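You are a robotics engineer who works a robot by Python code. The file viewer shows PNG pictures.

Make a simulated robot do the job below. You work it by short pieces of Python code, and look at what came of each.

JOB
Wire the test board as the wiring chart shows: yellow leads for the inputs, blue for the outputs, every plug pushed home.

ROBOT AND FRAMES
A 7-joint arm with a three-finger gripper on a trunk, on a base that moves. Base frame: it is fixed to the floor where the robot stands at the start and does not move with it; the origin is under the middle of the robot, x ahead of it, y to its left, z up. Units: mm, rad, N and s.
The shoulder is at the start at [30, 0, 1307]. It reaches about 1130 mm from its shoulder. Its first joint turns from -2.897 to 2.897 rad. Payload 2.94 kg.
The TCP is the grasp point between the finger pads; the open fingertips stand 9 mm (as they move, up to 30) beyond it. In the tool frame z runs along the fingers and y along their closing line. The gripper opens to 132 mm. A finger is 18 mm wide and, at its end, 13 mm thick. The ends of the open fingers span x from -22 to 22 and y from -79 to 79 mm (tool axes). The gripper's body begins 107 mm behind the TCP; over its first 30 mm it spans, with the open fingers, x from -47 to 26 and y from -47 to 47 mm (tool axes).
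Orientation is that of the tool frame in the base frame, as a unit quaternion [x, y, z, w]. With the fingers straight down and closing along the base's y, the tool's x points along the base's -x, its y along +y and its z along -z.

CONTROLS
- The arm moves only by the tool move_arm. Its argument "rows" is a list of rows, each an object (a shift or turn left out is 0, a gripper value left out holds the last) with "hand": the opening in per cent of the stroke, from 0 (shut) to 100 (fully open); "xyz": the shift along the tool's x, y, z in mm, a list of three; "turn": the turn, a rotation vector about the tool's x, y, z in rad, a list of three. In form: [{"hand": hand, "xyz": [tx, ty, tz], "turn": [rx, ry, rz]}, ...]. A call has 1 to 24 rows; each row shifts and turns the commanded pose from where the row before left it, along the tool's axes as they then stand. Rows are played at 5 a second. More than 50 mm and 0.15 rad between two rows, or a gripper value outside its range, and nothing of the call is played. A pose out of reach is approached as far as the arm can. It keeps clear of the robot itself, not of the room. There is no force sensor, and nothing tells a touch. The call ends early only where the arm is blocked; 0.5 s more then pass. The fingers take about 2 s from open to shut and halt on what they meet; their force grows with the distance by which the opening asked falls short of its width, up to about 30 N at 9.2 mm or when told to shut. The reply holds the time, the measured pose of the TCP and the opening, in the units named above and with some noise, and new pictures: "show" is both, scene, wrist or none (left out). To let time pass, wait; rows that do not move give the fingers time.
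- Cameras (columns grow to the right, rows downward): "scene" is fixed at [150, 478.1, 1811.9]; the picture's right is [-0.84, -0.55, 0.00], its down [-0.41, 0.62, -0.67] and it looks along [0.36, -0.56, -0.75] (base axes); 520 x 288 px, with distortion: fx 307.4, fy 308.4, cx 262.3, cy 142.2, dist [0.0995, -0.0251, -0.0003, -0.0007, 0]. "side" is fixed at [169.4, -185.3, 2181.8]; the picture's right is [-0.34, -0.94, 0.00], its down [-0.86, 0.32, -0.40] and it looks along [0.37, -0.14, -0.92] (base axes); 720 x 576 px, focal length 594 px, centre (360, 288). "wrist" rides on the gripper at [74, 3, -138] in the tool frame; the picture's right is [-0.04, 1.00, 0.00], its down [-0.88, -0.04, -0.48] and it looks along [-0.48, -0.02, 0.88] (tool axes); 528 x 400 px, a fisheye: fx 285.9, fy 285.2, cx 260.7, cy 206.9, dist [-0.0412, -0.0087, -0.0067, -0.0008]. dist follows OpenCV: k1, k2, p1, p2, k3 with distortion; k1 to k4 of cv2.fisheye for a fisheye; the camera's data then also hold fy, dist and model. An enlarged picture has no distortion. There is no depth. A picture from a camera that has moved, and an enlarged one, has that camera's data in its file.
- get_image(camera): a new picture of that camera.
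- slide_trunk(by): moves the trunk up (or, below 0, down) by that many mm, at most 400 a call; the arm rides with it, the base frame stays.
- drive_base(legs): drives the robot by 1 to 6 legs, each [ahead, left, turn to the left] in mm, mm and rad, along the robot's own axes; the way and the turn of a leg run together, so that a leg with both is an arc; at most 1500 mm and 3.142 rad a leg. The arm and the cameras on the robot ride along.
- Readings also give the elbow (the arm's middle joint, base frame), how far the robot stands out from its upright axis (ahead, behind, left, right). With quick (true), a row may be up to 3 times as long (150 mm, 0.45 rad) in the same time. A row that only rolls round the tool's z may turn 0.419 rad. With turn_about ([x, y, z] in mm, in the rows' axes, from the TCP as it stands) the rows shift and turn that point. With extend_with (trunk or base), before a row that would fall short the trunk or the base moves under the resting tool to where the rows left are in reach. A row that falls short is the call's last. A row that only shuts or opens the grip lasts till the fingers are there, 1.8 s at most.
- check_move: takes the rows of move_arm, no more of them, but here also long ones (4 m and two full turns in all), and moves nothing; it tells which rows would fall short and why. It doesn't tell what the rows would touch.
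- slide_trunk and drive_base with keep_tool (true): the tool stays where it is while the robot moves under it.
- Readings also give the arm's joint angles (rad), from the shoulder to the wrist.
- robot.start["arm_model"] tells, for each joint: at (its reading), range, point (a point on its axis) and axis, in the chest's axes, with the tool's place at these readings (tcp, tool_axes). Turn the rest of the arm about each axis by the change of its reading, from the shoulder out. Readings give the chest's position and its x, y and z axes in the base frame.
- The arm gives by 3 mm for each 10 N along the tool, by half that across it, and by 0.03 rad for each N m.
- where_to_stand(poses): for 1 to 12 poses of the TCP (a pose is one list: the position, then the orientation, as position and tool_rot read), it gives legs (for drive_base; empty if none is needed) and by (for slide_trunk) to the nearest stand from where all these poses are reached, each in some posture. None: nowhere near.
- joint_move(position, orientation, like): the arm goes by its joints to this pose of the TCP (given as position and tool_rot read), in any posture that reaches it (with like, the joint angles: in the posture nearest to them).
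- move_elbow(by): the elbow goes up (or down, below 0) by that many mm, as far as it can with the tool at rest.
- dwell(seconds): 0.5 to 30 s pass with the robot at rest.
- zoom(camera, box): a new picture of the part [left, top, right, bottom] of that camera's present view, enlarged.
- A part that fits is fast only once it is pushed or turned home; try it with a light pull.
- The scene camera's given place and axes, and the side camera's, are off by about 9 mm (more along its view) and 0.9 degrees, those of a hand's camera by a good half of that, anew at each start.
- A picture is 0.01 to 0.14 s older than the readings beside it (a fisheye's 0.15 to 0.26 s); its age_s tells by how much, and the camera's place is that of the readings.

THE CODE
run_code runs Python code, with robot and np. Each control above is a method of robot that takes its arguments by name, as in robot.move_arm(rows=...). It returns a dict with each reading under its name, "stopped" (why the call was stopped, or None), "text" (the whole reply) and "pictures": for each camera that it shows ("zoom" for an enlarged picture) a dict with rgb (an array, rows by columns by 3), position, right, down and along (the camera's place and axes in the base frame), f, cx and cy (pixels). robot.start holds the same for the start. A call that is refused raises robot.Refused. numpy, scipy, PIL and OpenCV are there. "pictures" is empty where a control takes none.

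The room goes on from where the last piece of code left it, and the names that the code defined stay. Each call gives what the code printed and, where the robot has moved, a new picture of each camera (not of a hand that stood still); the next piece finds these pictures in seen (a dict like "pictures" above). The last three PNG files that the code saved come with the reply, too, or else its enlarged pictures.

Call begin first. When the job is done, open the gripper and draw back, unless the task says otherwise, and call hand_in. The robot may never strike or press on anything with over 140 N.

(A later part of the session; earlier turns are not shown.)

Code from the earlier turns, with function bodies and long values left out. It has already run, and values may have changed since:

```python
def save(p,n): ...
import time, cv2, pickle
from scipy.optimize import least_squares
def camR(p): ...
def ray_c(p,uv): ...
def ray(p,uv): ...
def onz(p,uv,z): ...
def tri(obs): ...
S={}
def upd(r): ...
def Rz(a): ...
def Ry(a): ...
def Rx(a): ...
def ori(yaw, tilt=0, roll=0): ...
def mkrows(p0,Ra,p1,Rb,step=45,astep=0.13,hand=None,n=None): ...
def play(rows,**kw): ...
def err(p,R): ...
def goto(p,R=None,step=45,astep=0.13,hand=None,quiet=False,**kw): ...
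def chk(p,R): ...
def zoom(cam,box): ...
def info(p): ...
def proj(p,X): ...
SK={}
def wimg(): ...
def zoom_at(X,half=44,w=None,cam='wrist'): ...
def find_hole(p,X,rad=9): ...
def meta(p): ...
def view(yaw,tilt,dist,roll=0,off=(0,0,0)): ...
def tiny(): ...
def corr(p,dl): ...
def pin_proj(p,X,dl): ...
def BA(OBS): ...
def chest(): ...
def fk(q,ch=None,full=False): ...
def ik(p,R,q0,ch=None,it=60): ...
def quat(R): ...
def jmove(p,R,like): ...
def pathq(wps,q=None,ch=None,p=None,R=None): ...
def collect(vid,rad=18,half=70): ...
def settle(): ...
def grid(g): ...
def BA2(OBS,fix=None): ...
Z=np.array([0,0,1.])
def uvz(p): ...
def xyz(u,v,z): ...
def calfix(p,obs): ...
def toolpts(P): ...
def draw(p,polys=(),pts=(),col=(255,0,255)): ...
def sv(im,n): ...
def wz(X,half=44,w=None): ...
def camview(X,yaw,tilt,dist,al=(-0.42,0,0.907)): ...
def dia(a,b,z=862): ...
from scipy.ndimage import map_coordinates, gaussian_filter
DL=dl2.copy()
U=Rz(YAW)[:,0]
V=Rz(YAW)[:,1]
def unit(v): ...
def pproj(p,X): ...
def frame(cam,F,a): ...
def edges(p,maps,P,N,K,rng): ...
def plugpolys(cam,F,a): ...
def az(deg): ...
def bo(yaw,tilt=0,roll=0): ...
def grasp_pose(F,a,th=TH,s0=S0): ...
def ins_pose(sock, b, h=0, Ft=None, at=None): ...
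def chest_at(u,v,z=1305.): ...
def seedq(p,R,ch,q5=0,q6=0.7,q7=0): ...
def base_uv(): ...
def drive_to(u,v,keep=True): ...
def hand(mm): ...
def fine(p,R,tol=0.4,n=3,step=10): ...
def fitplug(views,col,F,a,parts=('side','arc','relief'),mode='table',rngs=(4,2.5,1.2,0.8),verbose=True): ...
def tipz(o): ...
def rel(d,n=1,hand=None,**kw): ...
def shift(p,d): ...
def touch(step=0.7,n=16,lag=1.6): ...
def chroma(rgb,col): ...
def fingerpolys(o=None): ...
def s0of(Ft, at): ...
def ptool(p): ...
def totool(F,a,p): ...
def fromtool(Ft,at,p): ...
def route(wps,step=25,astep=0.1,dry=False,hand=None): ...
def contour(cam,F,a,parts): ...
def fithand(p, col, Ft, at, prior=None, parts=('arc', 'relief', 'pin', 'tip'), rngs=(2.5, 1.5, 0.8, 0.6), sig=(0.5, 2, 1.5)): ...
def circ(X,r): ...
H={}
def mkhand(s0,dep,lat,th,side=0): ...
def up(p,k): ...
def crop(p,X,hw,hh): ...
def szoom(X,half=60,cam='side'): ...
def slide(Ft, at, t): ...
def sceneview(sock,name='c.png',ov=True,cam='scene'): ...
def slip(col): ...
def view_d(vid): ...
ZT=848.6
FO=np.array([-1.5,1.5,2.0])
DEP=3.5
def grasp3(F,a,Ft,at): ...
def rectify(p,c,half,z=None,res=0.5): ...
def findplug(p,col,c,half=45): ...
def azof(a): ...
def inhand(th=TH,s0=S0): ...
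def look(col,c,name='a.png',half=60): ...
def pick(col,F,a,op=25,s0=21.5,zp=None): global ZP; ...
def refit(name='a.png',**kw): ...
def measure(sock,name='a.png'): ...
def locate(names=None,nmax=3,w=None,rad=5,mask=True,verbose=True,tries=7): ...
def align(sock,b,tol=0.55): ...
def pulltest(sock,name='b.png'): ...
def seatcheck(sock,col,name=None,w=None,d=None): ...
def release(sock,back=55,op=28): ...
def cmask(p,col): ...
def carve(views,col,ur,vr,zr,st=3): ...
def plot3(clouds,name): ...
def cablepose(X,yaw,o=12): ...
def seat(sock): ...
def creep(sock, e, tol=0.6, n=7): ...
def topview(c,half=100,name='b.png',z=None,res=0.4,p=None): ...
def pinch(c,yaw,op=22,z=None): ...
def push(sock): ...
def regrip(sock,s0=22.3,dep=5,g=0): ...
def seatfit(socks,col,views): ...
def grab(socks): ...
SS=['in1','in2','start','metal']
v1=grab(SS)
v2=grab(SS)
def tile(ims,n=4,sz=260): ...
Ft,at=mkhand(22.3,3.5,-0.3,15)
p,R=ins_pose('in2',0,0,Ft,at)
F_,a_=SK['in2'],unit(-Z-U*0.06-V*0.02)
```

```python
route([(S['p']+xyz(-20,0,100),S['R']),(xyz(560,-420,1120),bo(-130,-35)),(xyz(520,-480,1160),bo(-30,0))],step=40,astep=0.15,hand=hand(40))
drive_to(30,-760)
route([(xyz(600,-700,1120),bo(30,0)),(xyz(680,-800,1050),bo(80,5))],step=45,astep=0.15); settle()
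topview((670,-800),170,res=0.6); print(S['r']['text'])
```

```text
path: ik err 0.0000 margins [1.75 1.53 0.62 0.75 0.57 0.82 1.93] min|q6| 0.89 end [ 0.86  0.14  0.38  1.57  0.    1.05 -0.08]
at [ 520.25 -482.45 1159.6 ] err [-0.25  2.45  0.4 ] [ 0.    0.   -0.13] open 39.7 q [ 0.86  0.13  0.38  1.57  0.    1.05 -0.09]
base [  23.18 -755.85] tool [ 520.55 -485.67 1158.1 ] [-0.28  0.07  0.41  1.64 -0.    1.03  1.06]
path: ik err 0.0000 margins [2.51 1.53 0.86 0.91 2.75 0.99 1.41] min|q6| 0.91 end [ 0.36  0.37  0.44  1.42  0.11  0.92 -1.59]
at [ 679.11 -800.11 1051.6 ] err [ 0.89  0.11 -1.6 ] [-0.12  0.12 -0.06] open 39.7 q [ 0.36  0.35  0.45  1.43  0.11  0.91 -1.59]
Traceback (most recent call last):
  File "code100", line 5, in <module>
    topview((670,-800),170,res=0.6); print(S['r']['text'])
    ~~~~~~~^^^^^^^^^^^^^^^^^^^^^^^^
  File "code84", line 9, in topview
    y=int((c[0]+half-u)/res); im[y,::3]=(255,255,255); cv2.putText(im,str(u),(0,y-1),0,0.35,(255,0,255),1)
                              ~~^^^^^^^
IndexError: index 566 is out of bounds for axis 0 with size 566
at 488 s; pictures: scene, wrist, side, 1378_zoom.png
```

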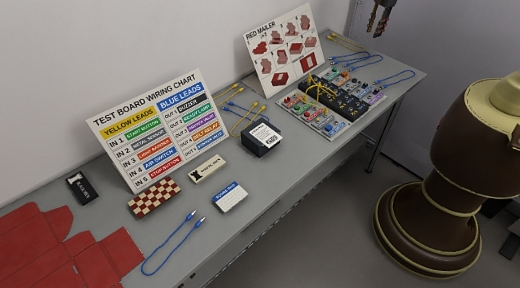

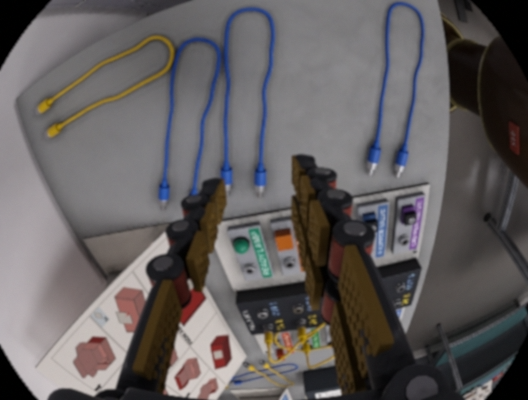

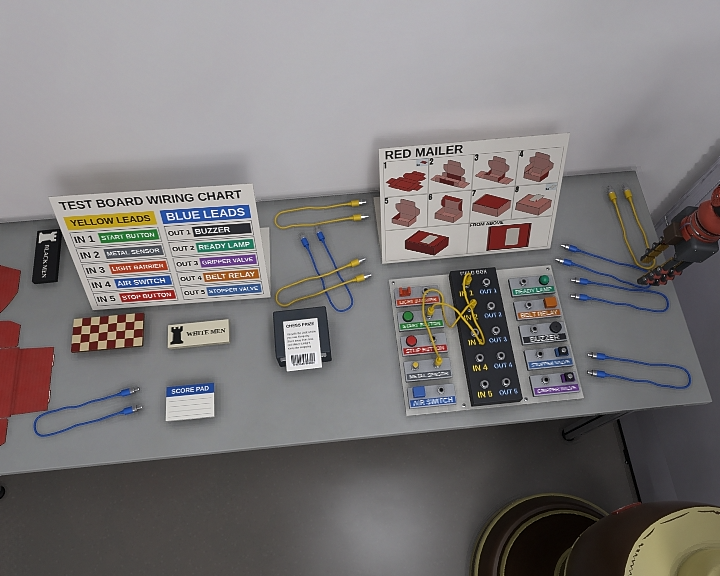

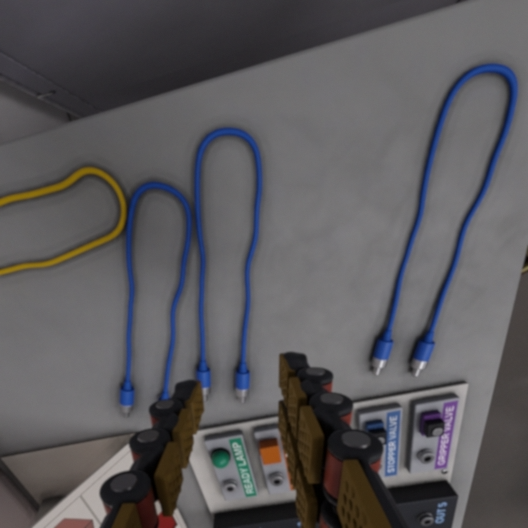

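```python
def topview(c,half=100,name='b.png',z=None,res=0.4,p=None):
    z=ZT+2 if z is None else z; X=xyz(c[0],c[1],z)
    if p is None:
        w=corr(wimg(),DL); p=wz(X,min(150,1.1*286*half/np.linalg.norm(X-w['position'])),w)
    im,P=rectify(p,c,half,z,res); im=im.copy(); n=im.shape[0]
    for u in range(int(np.ceil((c[0]-half)/20)*20),int(c[0]+half),20):
        y=min(n-1,int((c[0]+half-u)/res)); im[y,::4]=(255,255,255); cv2.putText(im,str(u),(0,y-1),0,0.35,(255,0,255),1)
    for v in range(int(np.ceil((c[1]-half)/20)*20),int(c[1]+half),20):
        x=min(n-1,int((c[1]+half-v)/res)); im[::4,x]=(255,255,255); cv2.putText(im,str(v),(x+1,10),0,0.35,(255,0,255),1)
    sv(im,name); return p
def refit(name='a.png',**kw):
    w=corr(wimg(),DL); F,a=fromtool(H['Ft'],H['at'],w); b=wz(F-a*14,44,w); best=None
    for init in ((H['Ft'],H['at']),mkhand(s0of(H['Ft'],H['at'])[0],DEP,-0.4,14.8,0)):
        r=fithand2(b,H['col'],*init,prior=H['prior'],sig=(0.1,1.0,0.7),**kw)
        if best is None or r[2]<best[2]: best=r
    H['Ft'],H['at']=best[:2]; Ft,at=best[:2]; F,a=fromtool(Ft,at,b)
    print('hand: s0,depth,lat',s0of(Ft,at),'theta %.1f side %.1f'%(np.degrees(np.arctan2(at[2],-at[0])),np.degrees(at[1])),'score %.2f'%best[2],'open',S['o'])
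    if name: sv(draw(b,plugpolys(b['position'],F,a)),name)
def fithand2(p,col,Ft,at,prior=None,parts=('arc','relief','pin','tip'),rngs=(2.5,1.5,0.8,0.6),sig=(0.5,2,1.5)):
    t,R=ptool(p); mp=(gaussian_filter(chroma(p['rgb'],col),0.7),gaussian_filter(p['rgb'].astype(np.float32).mean(2),0.7))
    d0,at0=prior; Ft=np.array(Ft,float)
    for rng in rngs:
        xy,d,ok,sc_=edges(p,mp,*contour(p['position'],R@Ft+t,R@at,parts),rng)
        e1=np.array([0,1.,0]); e2=np.cross(at,e1)
        pose=lambda x:(Ft+x[:3],unit(at+e1*x[3]/20+e2*x[4]/20))
        def res(x):
            f,b=pose(x); r=(((pproj(p,contour(p['position'],R@f+t,R@b,parts)[0])-xy)*d).sum(1)/sc_)[ok]
            k=0.2*rng; r=np.sign(r)*k*np.sqrt(np.log1p((r/k)**2))
            return np.r_[r/0.15,(s0of(f,b)[1]-d0)/sig[0],np.degrees((b-at0)@e2)/sig[1],np.degrees(b[1]-at0[1])/sig[2]]
        s=least_squares(res,np.zeros(5)); Ft,at=pose(s.x)
    return Ft,at,(2*s.cost+2.0*(~ok).sum())/len(ok)
F,a_=look('b',(699,-725)); route([(grasp_pose(F,a_)[0]+Z*70,grasp_pose(F,a_)[1])],hand=hand(25)); pick('b',F,a_,s0=22)
wps=[(xyz(680,-700,990),bo(90,0)),(xyz(650,-650,1020),bo(120,-30)),(xyz(615,-610,1000),bo(155,-60)),ins_pose('buzzer',0,55,H['Ft'],H['at'])]
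route(wps,dry=True);
```

```text
fit [ 701.36 -704.97  856.  ] az 76.3 el 0.0 n 44 med res 0.02
path: ik err 0.0000 margins [2.52 1.59 0.93 1.15 2.47 1.16 1.29] min|q6| 0.74 end [ 0.32  0.47  0.53  1.4   0.39  0.74 -1.71]
at [ 698.48 -737.56  955.  ] err [-2.97  2.16 -1.39] [ 0.39  0.15 -0.24] open 25.0 q [ 0.32  0.46  0.53  1.4   0.38  0.74 -1.71]
fit [ 701.44 -703.95  856.  ] az 76.4 el 0.0 n 44 med res 0.06
fit [ 701.51 -703.38  856.  ] az 76.4 el 0.0 n 44 med res 0.07
fit [ 700.58 -706.57  856.  ] az 75.8 el 0.0 n 44 med res 0.03
before closing [17.45  1.43  0.99] z 883.7
opening 14.9
hand: s0,depth,lat [21.23  3.49 -0.39] theta 15.8 side 0.6 score 0.41 open 14.9
path: ik err 0.0000 margins [2.5  1.42 0.3  0.88 0.28 0.84 1.33] min|q6| 0.71 end [-0.3  -0.03  1.36  1.66 -2.59  1.16 -0.07]
at 496 s; pictures: scene, wrist, side, a.png, b.png
```

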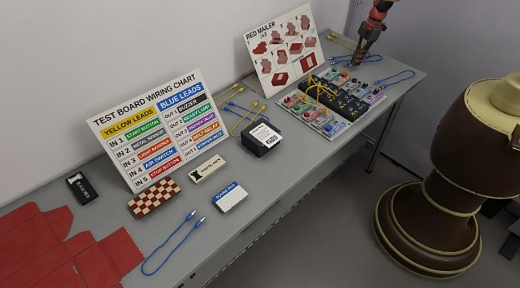

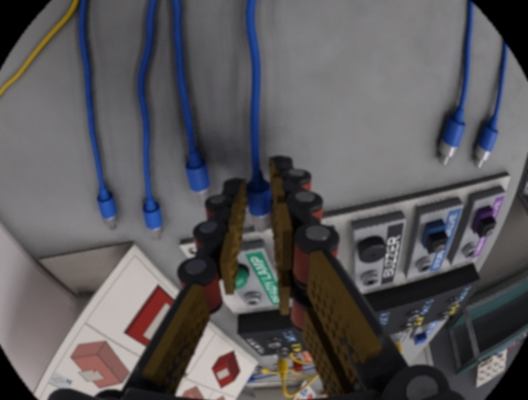

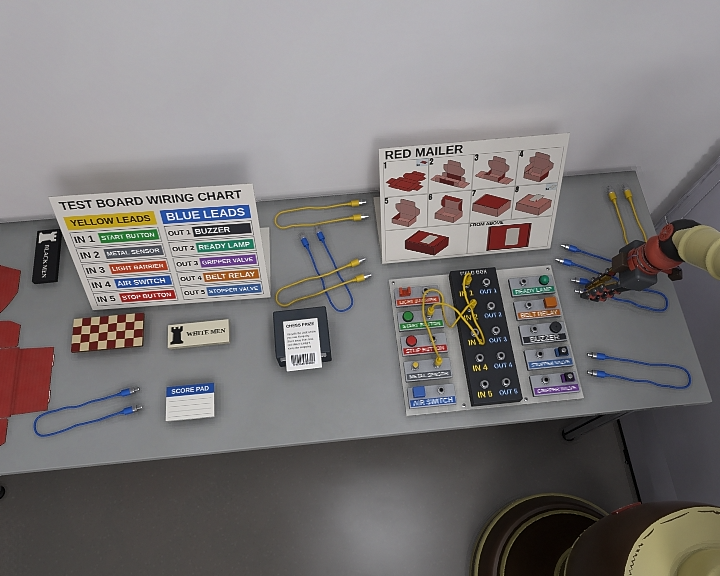

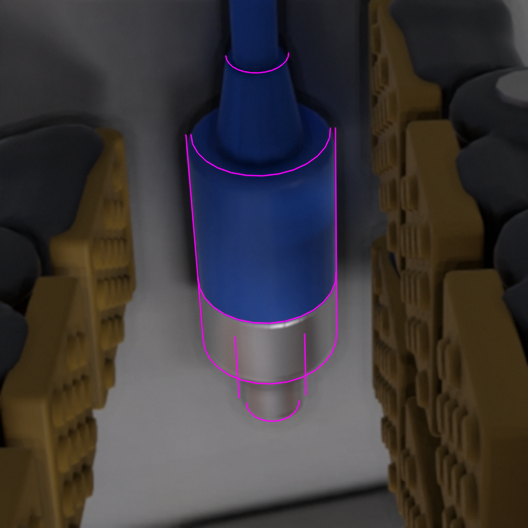

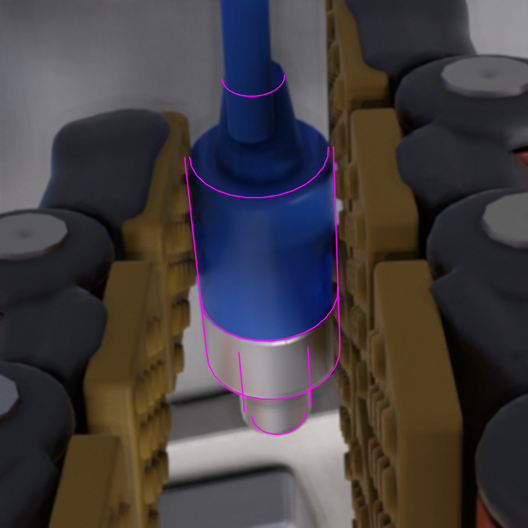

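```python
route(wps,step=20); settle(); refit('b.png')
def align(sock,b):
    p,R=ins_pose(sock,b,21,H['Ft'],H['at']); goto(p,R,step=8,quiet=True); settle(); e=measure(sock,None)
    return creep(sock,e)
align('buzzer',0); print(S['q']); save(szoom(xyz(650,-700,880),100),'c.png')
```

```text
path: ik err 0.0000 margins [2.5  1.42 0.3  0.88 0.28 0.84 1.33] min|q6| 0.71 end [-0.3  -0.03  1.36  1.66 -2.59  1.16 -0.07]
at [ 596.   -583.05  966.5 ] err [ 1.29  0.15 -2.72] [-0.04 -0.    0.01] open 14.9 q [-0.29 -0.05  1.37  1.66 -2.58  1.16 -0.07]
hand: s0,depth,lat [20.93  3.5  -0.37] theta 14.8 side -0.9 score 0.76 open 14.9
  tip-socket [-0.01  1.66  7.37] axis [-0.  0. -1.] corr [-0.73  1.24 -0.9 ] ['stopper', 'in4', 'out2', 0.13] slip -0.02 open 14.9
  tip-socket [0.61 0.93 2.96] axis [ 0.  0. -1.] corr [-1.23  1.53 -0.11] ['stopper', 'in4', 'out2', 0.09] slip -0.02 open 14.9
  tip-socket [ 0.51 -0.04  2.84] axis [ 0.  0. -1.] corr [-1.21 -0.58  1.56] ['stopper', 'in4', 'out3', 0.08] slip -0.02 open 14.9
  tip-socket [-0.17 -0.36  0.26] axis [ 0.  0. -1.] corr [-0.58  1.66  1.24] ['stopper', 'out4', 'out2', 0.18] slip -0.04 open 14.9
[-0.29  0.09  1.42  1.54 -2.6   1.24 -0.06]
at 507 s; pictures: scene, wrist, side, b.png, a.png, c.png
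```

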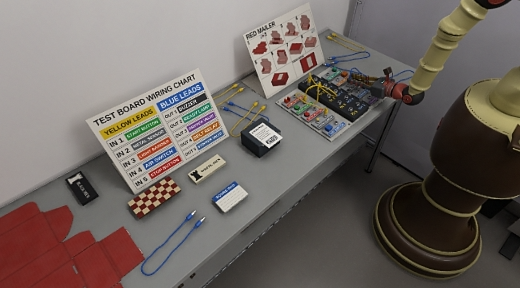

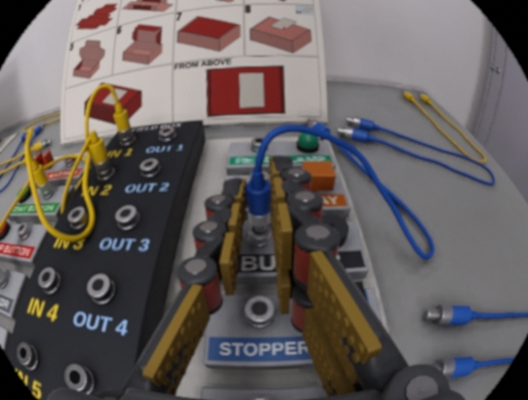

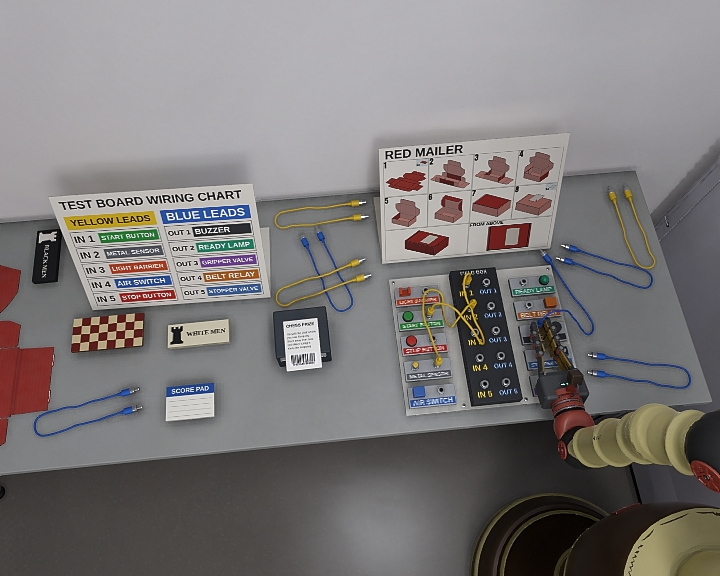

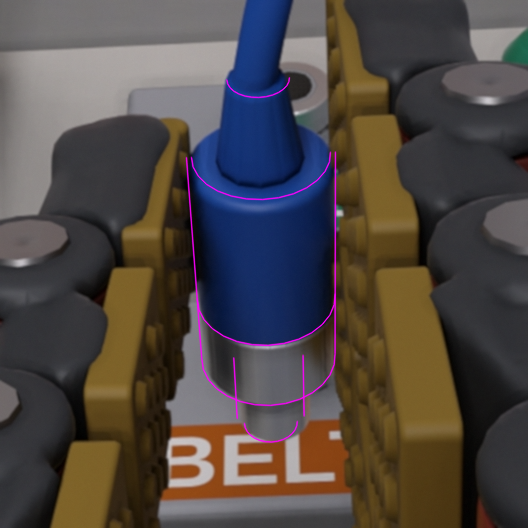

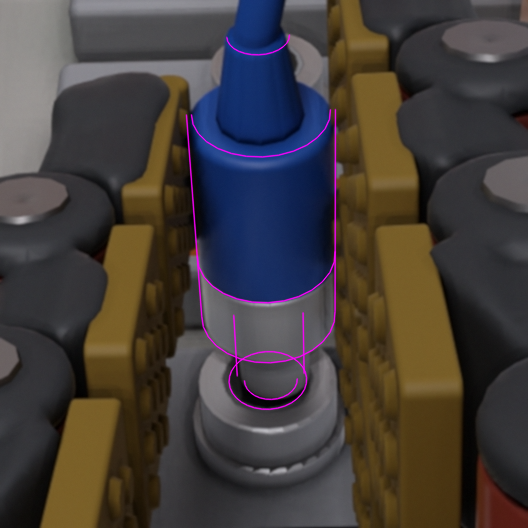

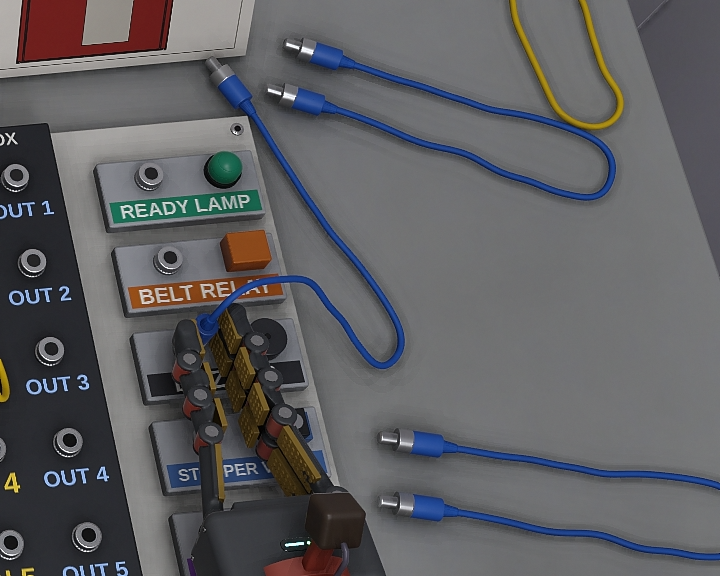

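```python
def qmeas(sock,b):
    import io,contextlib
    with contextlib.redirect_stdout(io.StringIO()): e=measure(sock)
    f=az(b); sl=slip(H['col']); print('cmd %.1f depth %.2f fwd %.2f side %.2f tilt %.2f slip %.2f'%(H['cmd'],e[2]-sl+e@f*0.95,e@f,e@np.cross(Z,f),np.degrees(H['a']@f),sl)); return e
H['cmd']=H['e'][2]
for dz in (4,3,3,3,3,3,3):
    rel(-Z*dz+(-U*0.25 if H['cmd']<-6 else 0)); settle(); H['cmd']-=dz; e=qmeas('buzzer',0)
    if H['cmd']<-6 and e[2]>-2: break
```

```text
cmd -3.7 depth -3.39 fwd -0.55 side -0.32 tilt 0.21 slip -0.19
cmd -6.7 depth -5.76 fwd -0.55 side -0.10 tilt 0.44 slip -0.21
cmd -9.7 depth -6.40 fwd -0.28 side -0.10 tilt 0.48 slip -0.13
cmd -12.7 depth -10.86 fwd 0.11 side 0.21 tilt 0.67 slip -0.11
cmd -15.7 depth -10.91 fwd 0.10 side 0.15 tilt 0.88 slip -0.09
cmd -18.7 depth -10.58 fwd 0.49 side 0.16 tilt 1.42 slip -0.09
cmd -21.7 depth -10.20 fwd 0.18 side 0.08 tilt 1.37 slip -4.07
at 515 s; pictures: scene, wrist, side, a.png
```

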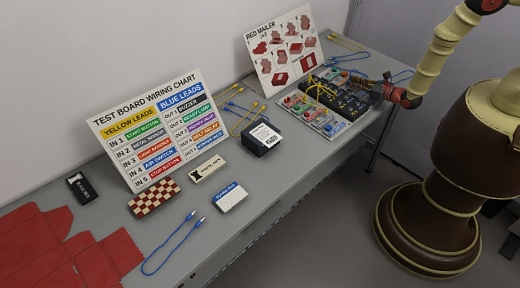

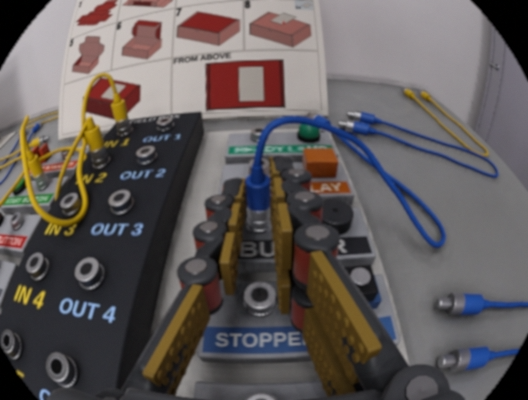

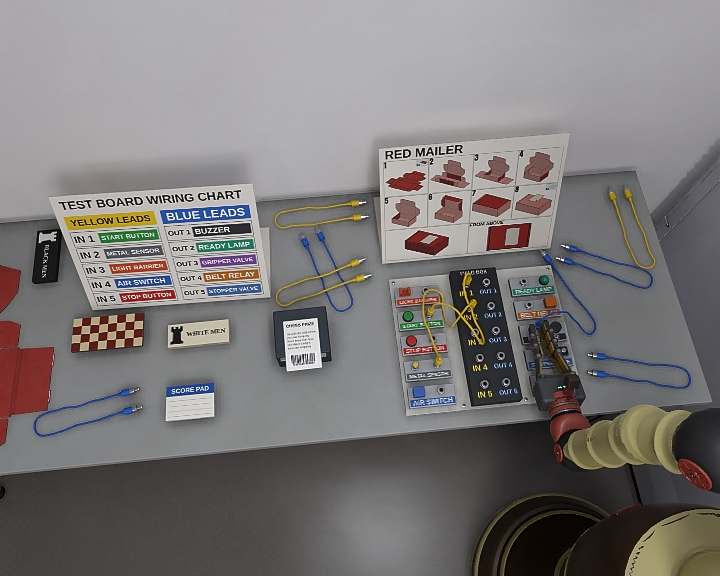

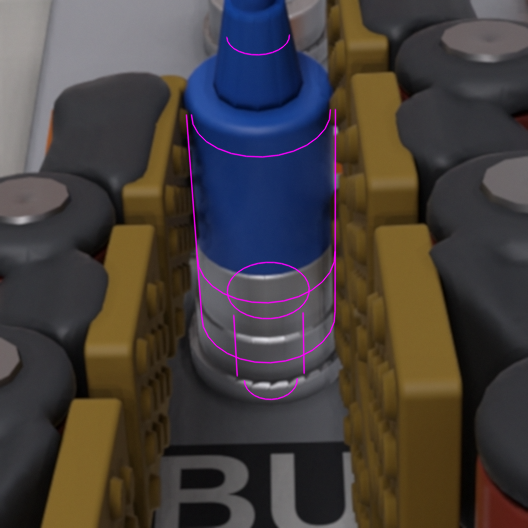

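```python
rel(Z*5,2); upd(robot.move_arm(rows=[{'hand':hand(28)}])); rel(Z*4); release('buzzer')
route([(S['p']+xyz(0,0,90),S['R']),(xyz(620,-680,1050),bo(130,-40)),(xyz(730,-700,1010),bo(40,5))],step=35,astep=0.14,hand=hand(45)); settle()
topview((780,-690),80,res=0.32); F,a_=look('b',(808,-668))
```

```text
buzzer collar gap -0.49 ['gripper', 'in5', 'out4', 0.05]
path: ik err 0.0000 margins [2.47 1.27 0.24 0.69 0.36 0.74 2.01] min|q6| 0.73 end [ 0.19  0.5   0.41  1.33  0.08  0.83 -0.7 ]
at [ 730.18 -699.74 1010.  ] err [-0.18 -0.26  0.  ] [-0.11 -0.08 -0.34] open 44.7 q [ 0.18  0.48  0.42  1.35  0.07  0.83 -0.7 ]
fit [ 822.72 -653.49  856.  ] az 24.7 el 0.0 n 44 med res 0.07
at 526 s; pictures: scene, wrist, side, c.png, b.png, a.png
```

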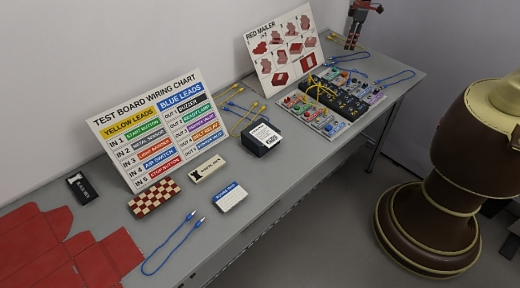

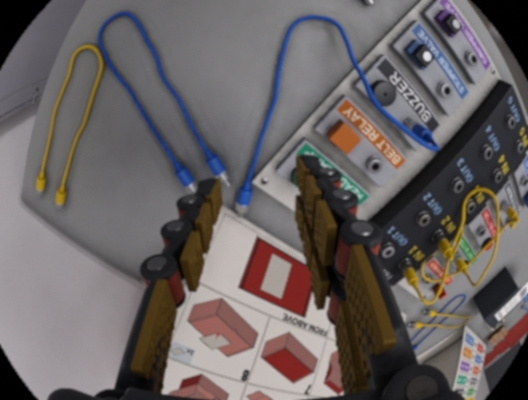

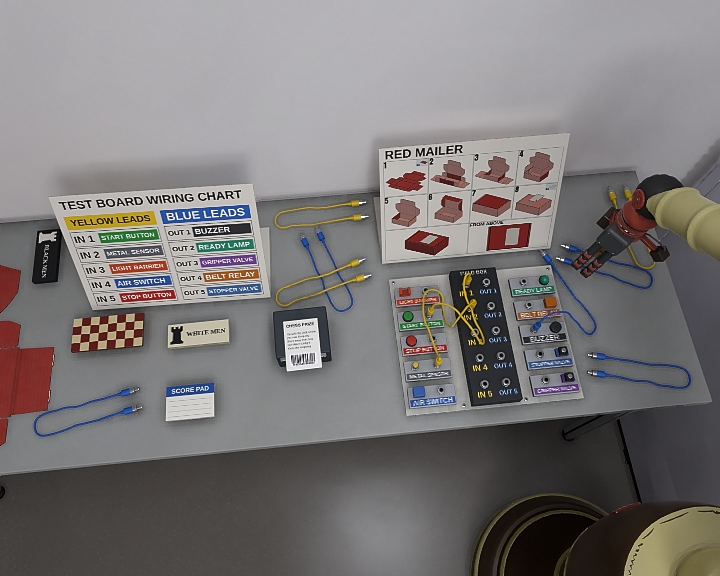

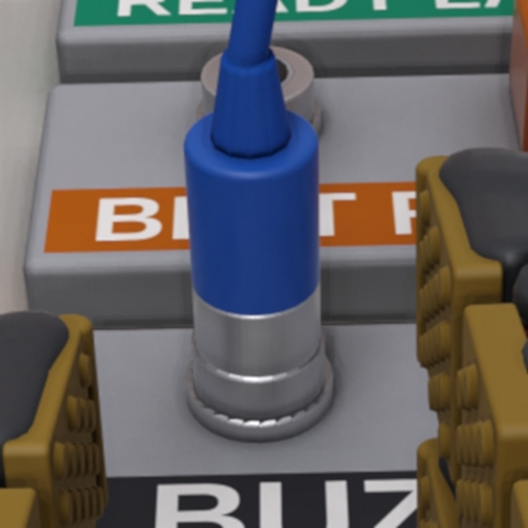

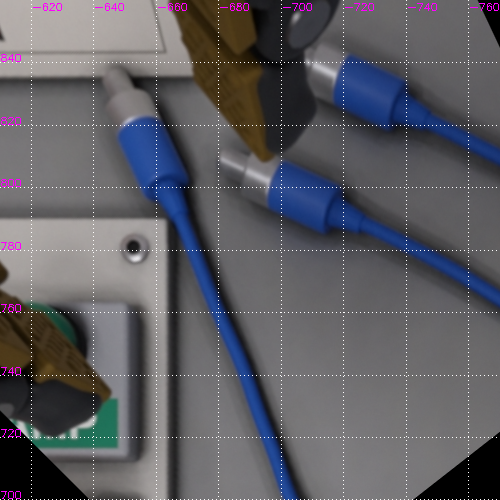

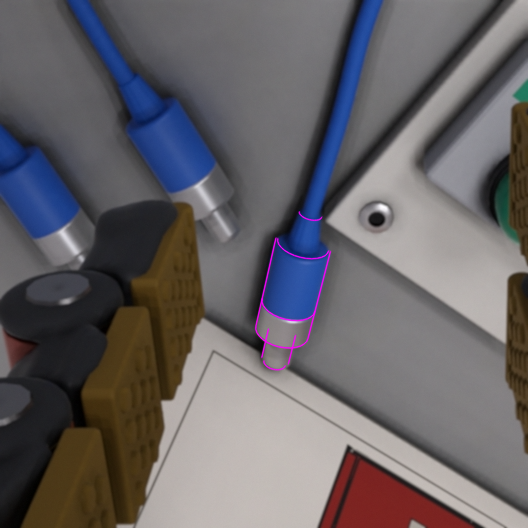

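```python
pinch((718,-697),20,op=16)
p=S['p']; route([(p+Z*8,S['R']),(p+xyz(-35,-25,8),bo(30,0)),(p+xyz(-75,-90,5),bo(50,0))],step=8)
upd(robot.move_arm(rows=[{'hand':hand(22)}])); goto(S['p']+xyz(15,15,120),bo(50,8),hand=hand(45)); settle(); topview((680,-750),110); F,a_=look('b',(720,-725))
```

```text
pinched 2.8
path: ik err 0.0001 margins [2.56 1.41 0.93 1.07 2.86 1.29 2.06] min|q6| 0.59 end [ 0.3   0.49  0.57  1.5   0.    0.59 -0.95]
at [ 644.01 -787.32  883.3 ] err [-0.57 -0.02 -0.2 ] [-0.4   0.11  0.07] open 2.8 q [ 0.3   0.48  0.57  1.5   0.02  0.58 -0.95]
at [ 450.3 -909.1 1005. ] err [-1.08 -1.23 -1.7 ] [ 0.19 -0.11  0.23] open 44.7 q [ 0.32  0.3   0.51  1.55  0.17  0.7  -1.08]
Traceback (most recent call last):
  File "code105", line 4, in <module>
    upd(robot.move_arm(rows=[{'hand':hand(22)}])); goto(S['p']+xyz(15,15,120),bo(50,8),hand=hand(45)); settle(); topview((680,-750),110); F,a_=look('b',(720,-725))
                                                                                                                                               ~~~~^^^^^^^^^^^^^^^^
  File "code60", line 22, in look
    p=wz(xyz(c[0],c[1],ZP),half); F,a=findplug(p,col,np.array(c,float)); F,a=fitplug([p],col,F,a)
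                                      ~~~~~~~~^^^^^^^^^^^^^^^^^^^^^^^^^
  File "code60", line 14, in findplug
    X=best[1]; cen=X.mean(0); sc_=[]
      ~~~~^^^
TypeError: 'NoneType' object is not subscriptable
at 537 s; pictures: scene, wrist, side, a.png, b.png
```

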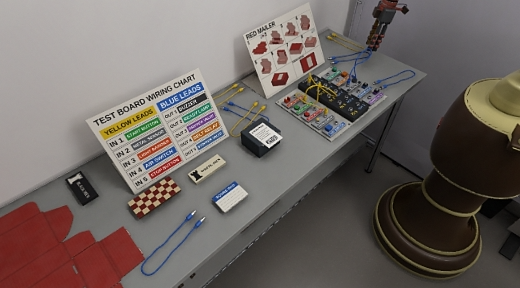

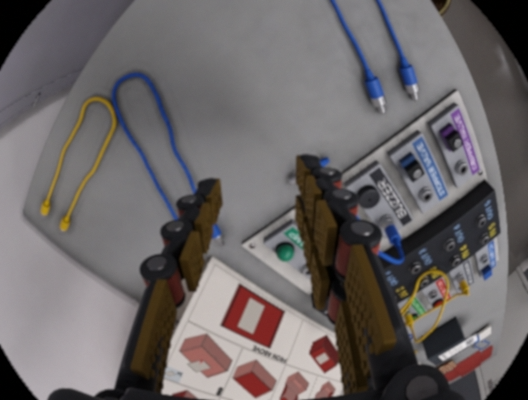

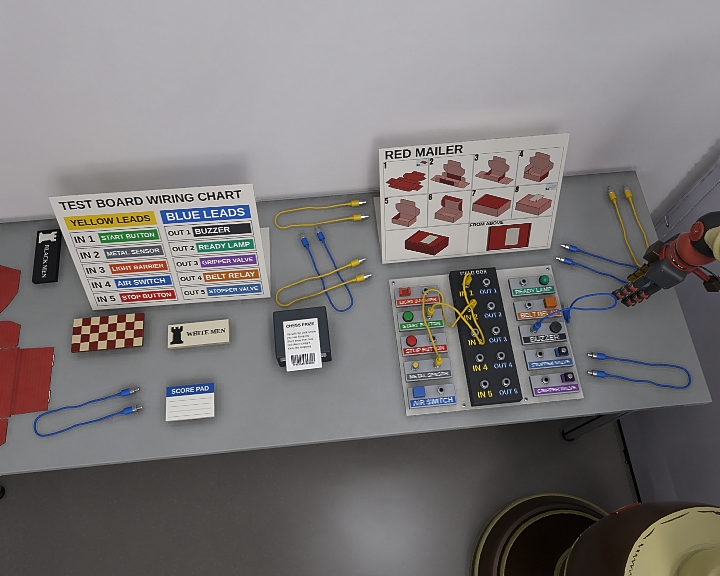

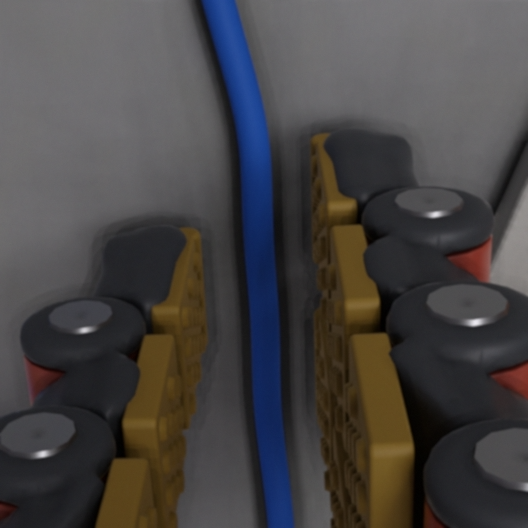

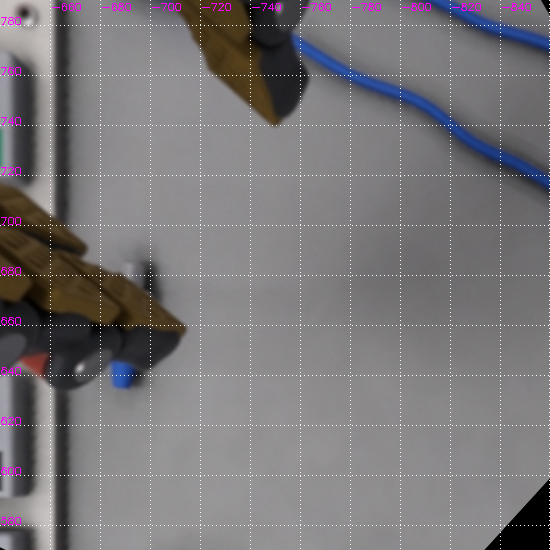

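```python
save(szoom(xyz(660,-730,930),60),'a.png'); save(szoom(xyz(660,-730,930),43,'scene'),'b.png'); save(wz(toolpts([0,25,20])[0],90),'c.png')
```

```text
at 537 s; pictures: a.png, b.png, c.png
```

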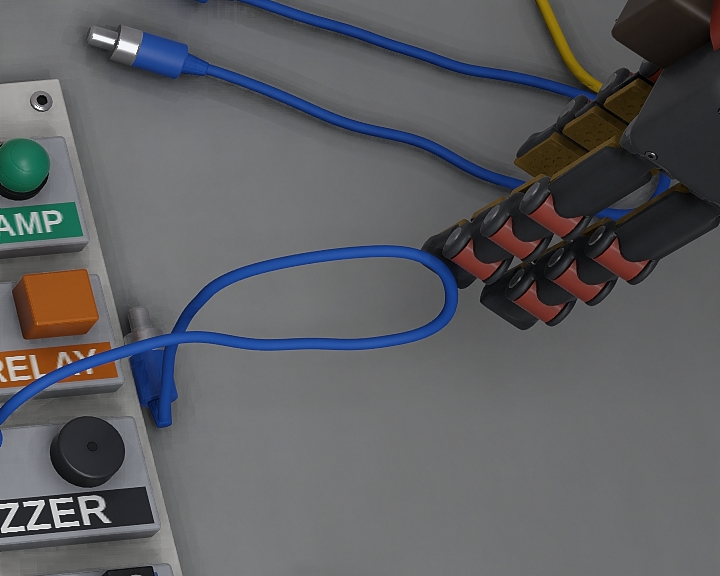

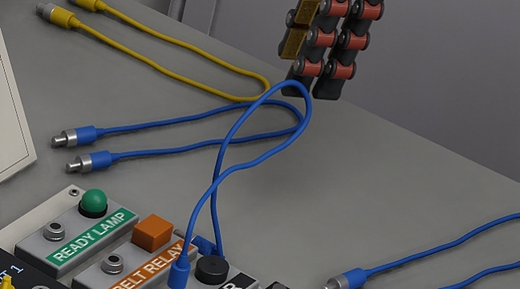

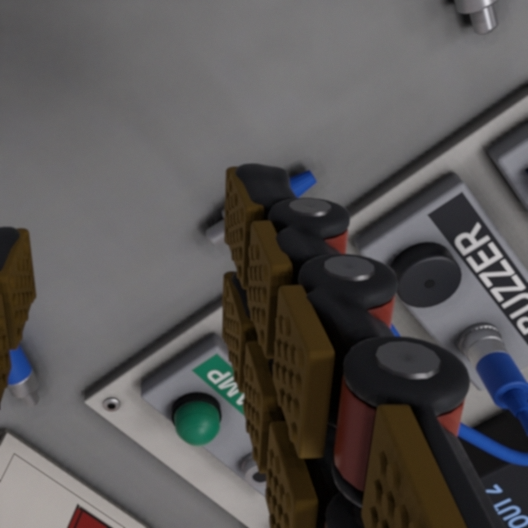

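```python
rel(xyz(0,-60,10),4); rel(Z*70,3); route([(xyz(600,-800,1100),bo(20,0))]); settle()
s1=szoom(xyz(660,-690,900),60); s2=szoom(xyz(660,-690,900),43,'scene'); save(s1,'a.png'); save(s2,'b.png'); save(wz(xyz(660,-690,880),70),'c.png')
```

```text
path: ik err 0.0000 margins [2.45 1.61 0.89 0.93 2.74 1.09 1.96] min|q6| 0.86 end [ 0.33  0.15  0.44  1.64  0.    0.92 -0.45]
at [ 599.9  -798.88 1100.  ] err [ 0.1  -1.12  0.  ] [-0.23  0.1  -0.03] open 44.7 q [ 0.33  0.14  0.44  1.64  0.01  0.92 -0.45]
at 543 s; pictures: scene, wrist, side, a.png, b.png, c.png
```

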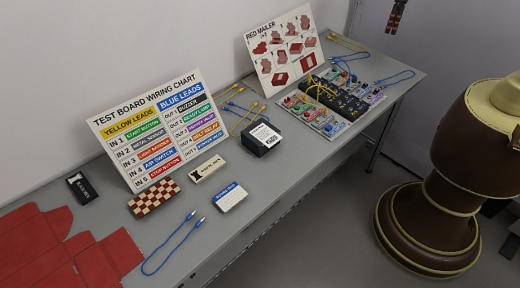

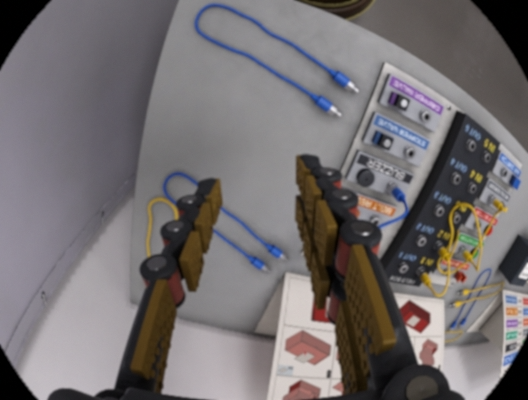

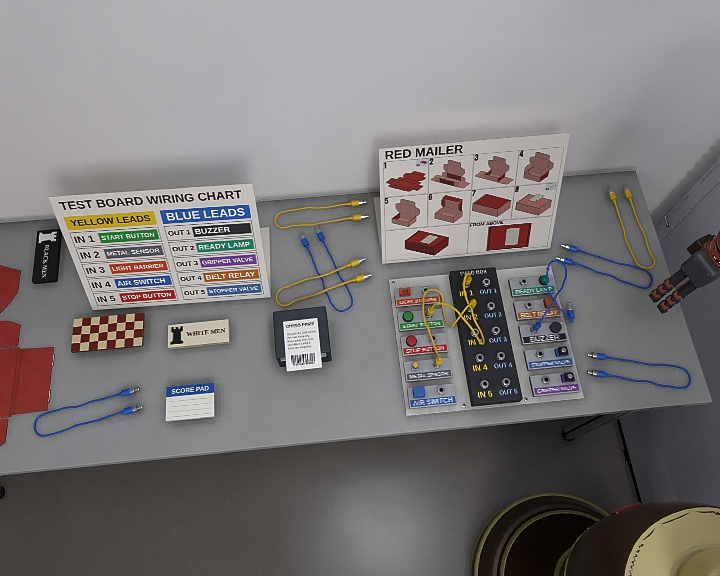

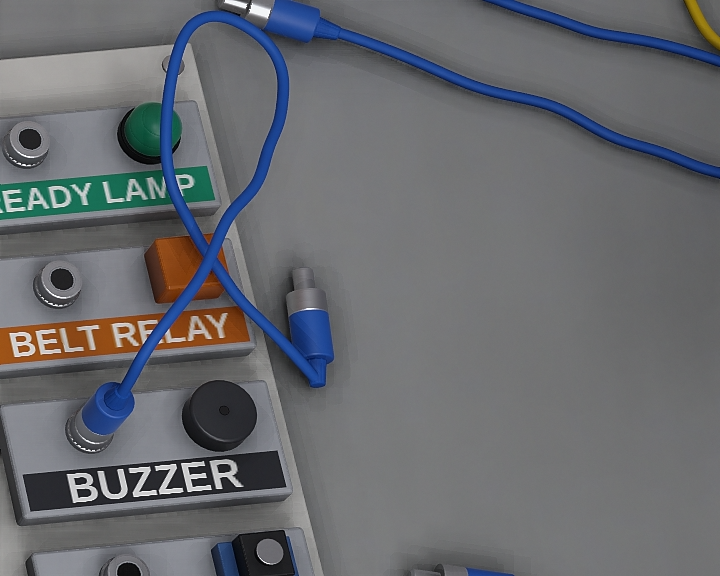

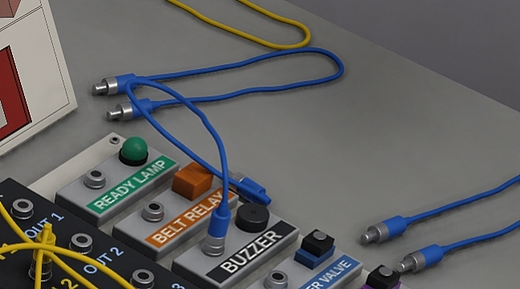

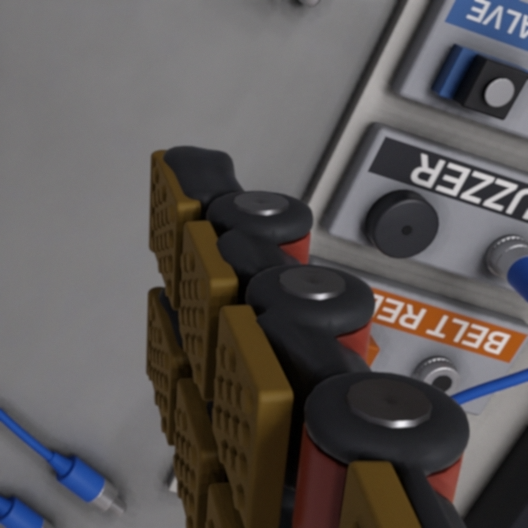

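```python
route([(xyz(650,-715,1030),bo(5,15))],hand=hand(70)); settle()
F,a_=look('b',(662,-688),half=45); topview((680,-680),60,res=0.24,z=854.6)
```

```text
path: ik err 0.0000 margins [2.56 1.61 0.92 0.88 2.82 1.2  2.63] min|q6| 0.48 end [ 0.18  0.16  0.55  1.68  0.02  0.48 -0.06]
at [ 649.55 -714.54 1028.7 ] err [ 0.45 -0.46  1.3 ] [ 0.27 -0.14  0.12] open 69.8 q [ 0.18  0.15  0.56  1.69  0.01  0.48 -0.04]
fit [ 676.38 -686.72  856.  ] az -6.8 el 0.0 n 43 med res 0.03
at 545 s; pictures: scene, wrist, side, a.png, b.png
```

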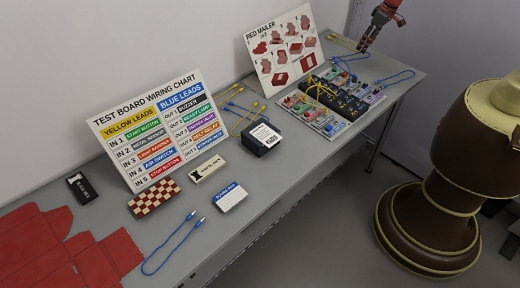

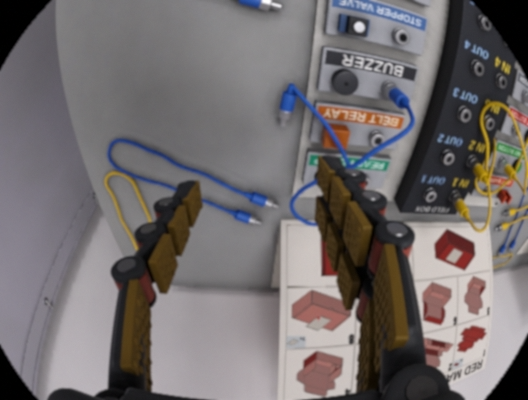

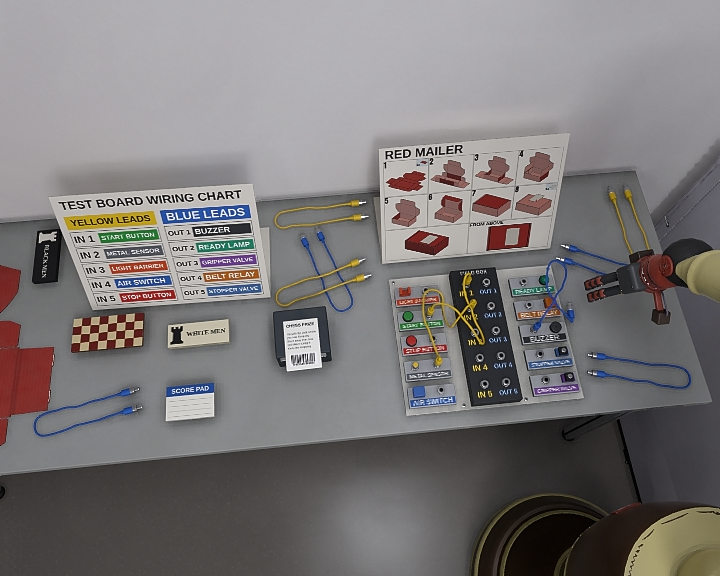

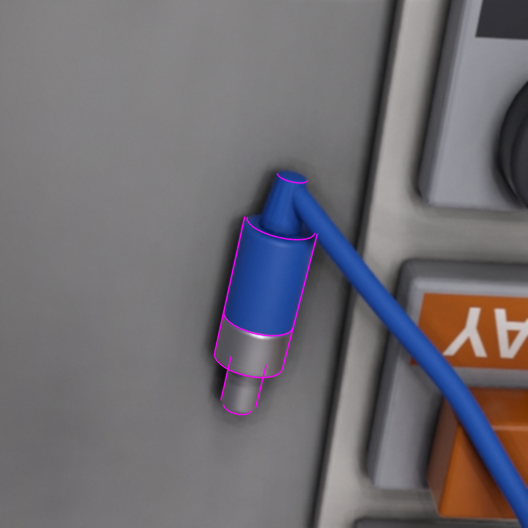

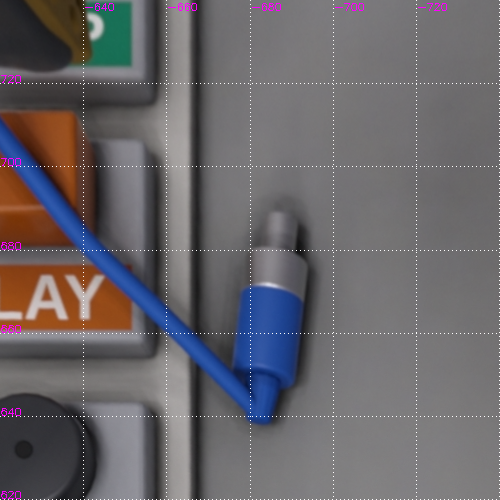

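```python
R=bo(azof(a_),0); n_=np.cross(Z,a_); op=40
c=F+a_*24.5+n_*(3.9+1.3-op/2); p=np.array([c[0],c[1],ZT+2.0])-R@(FO+[0,0,tipz(op)])
route([(p+Z*60,R)],hand=hand(op)); goto(p+Z*14,R,step=12); settle()
b=wz(F,50); F2,a2=fitplug([b],'b',F,a_); Ft,at=totool(F2,a2,b); print('plug collar in finger frame',Ft-FO); sv(draw(b,fingerpolys()),'a.png')
```

```text
path: ik err 0.0000 margins [2.68 1.53 0.93 0.96 2.86 1.24 2.82] min|q6| 0.55 end [0.17 0.53 0.48 1.37 0.   0.77 0.18]
at [ 697.89 -704.19  942.1 ] err [-0.6  -1.45  0.5 ] [-0.13 -0.09 -0.28] open 40.2 q [0.17 0.52 0.48 1.38 0.   0.76 0.18]
at [ 502.4 -855.4  896.6] err [ 0.76  0.44 -0.  ] [-0.25 -0.07 -0.28] open 40.2 q [0.17 0.57 0.51 1.36 0.   0.7  0.18]
fit [ 676.89 -685.82  856.  ] az -6.0 el 0.0 n 40 med res 0.05
plug collar in finger frame [25.5  17.1  39.74]
at 549 s; pictures: scene, wrist, side, a.png
```

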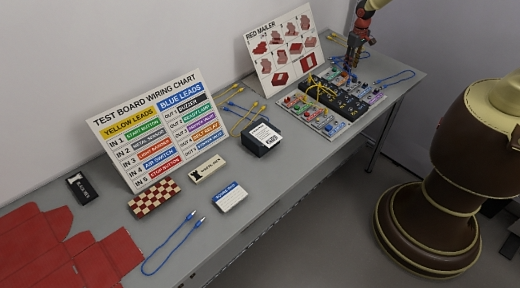

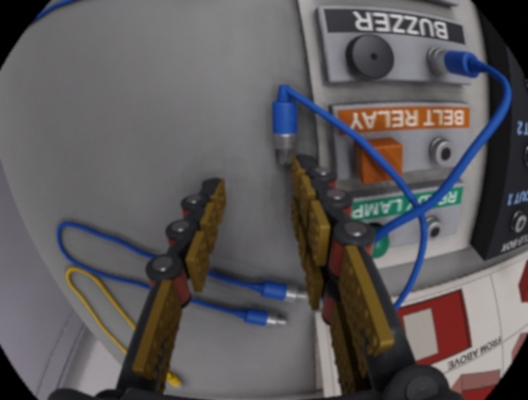

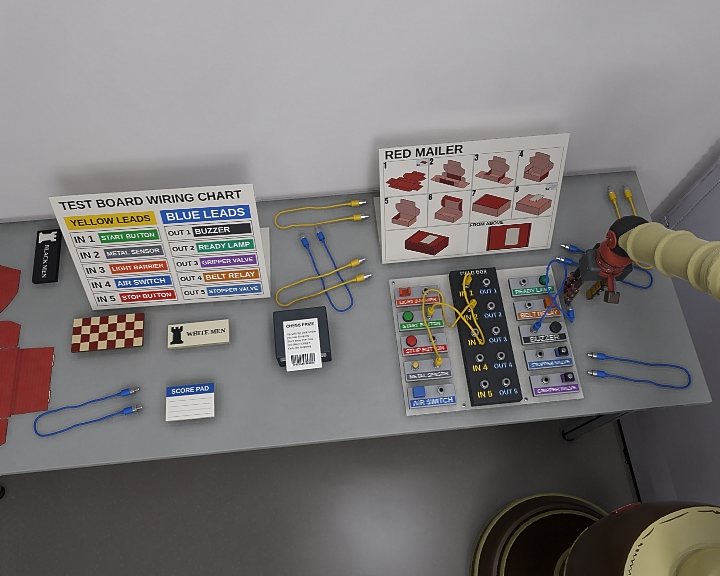

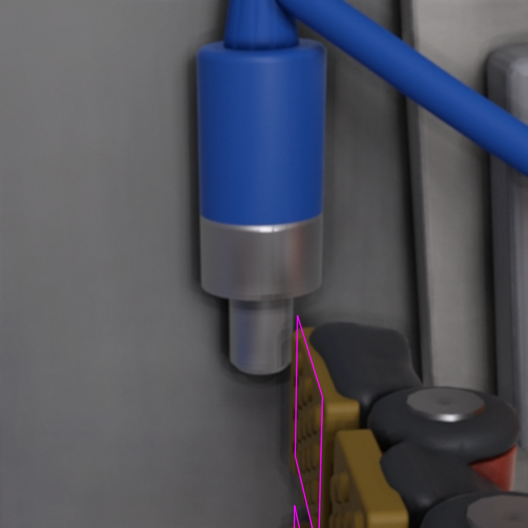

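```python
rel(S['R']@np.array([1.0,2.6,0])); rel(Z*(p[2]-S['p'][2]),3); settle(); print(S['p'][2]-p[2]); save(wz(F,50),'a.png')
P_=xyz(650,-684,0); p0,R0_=S['p'].copy(),S['R'].copy(); wps=[]
for k in (1,2,3,4,5):
    Rk=Rz(-14*k); wps.append((P_+Rk@(p0-P_)+xyz(0,-1.5*k,0),Rk@R0_))
route(wps,step=6,astep=0.06); settle(); save(wz(toolpts([25,10,30])[0],90),'b.png')
```

```text
1.002016161813799
path: ik err 0.0001 margins [2.63 1.46 0.97 1.08 2.85 1.33 1.67] min|q6| 0.59 end [0.23 0.49 0.57 1.48 0.01 0.59 1.33]
at [ 646.03 -742.25  884.2 ] err [ 0.77 -0.96 -0.6 ] [0.15 0.28 0.24] open 40.2 q [0.23 0.47 0.58 1.49 0.01 0.58 1.35]
at 558 s; pictures: scene, wrist, side, a.png, b.png
```

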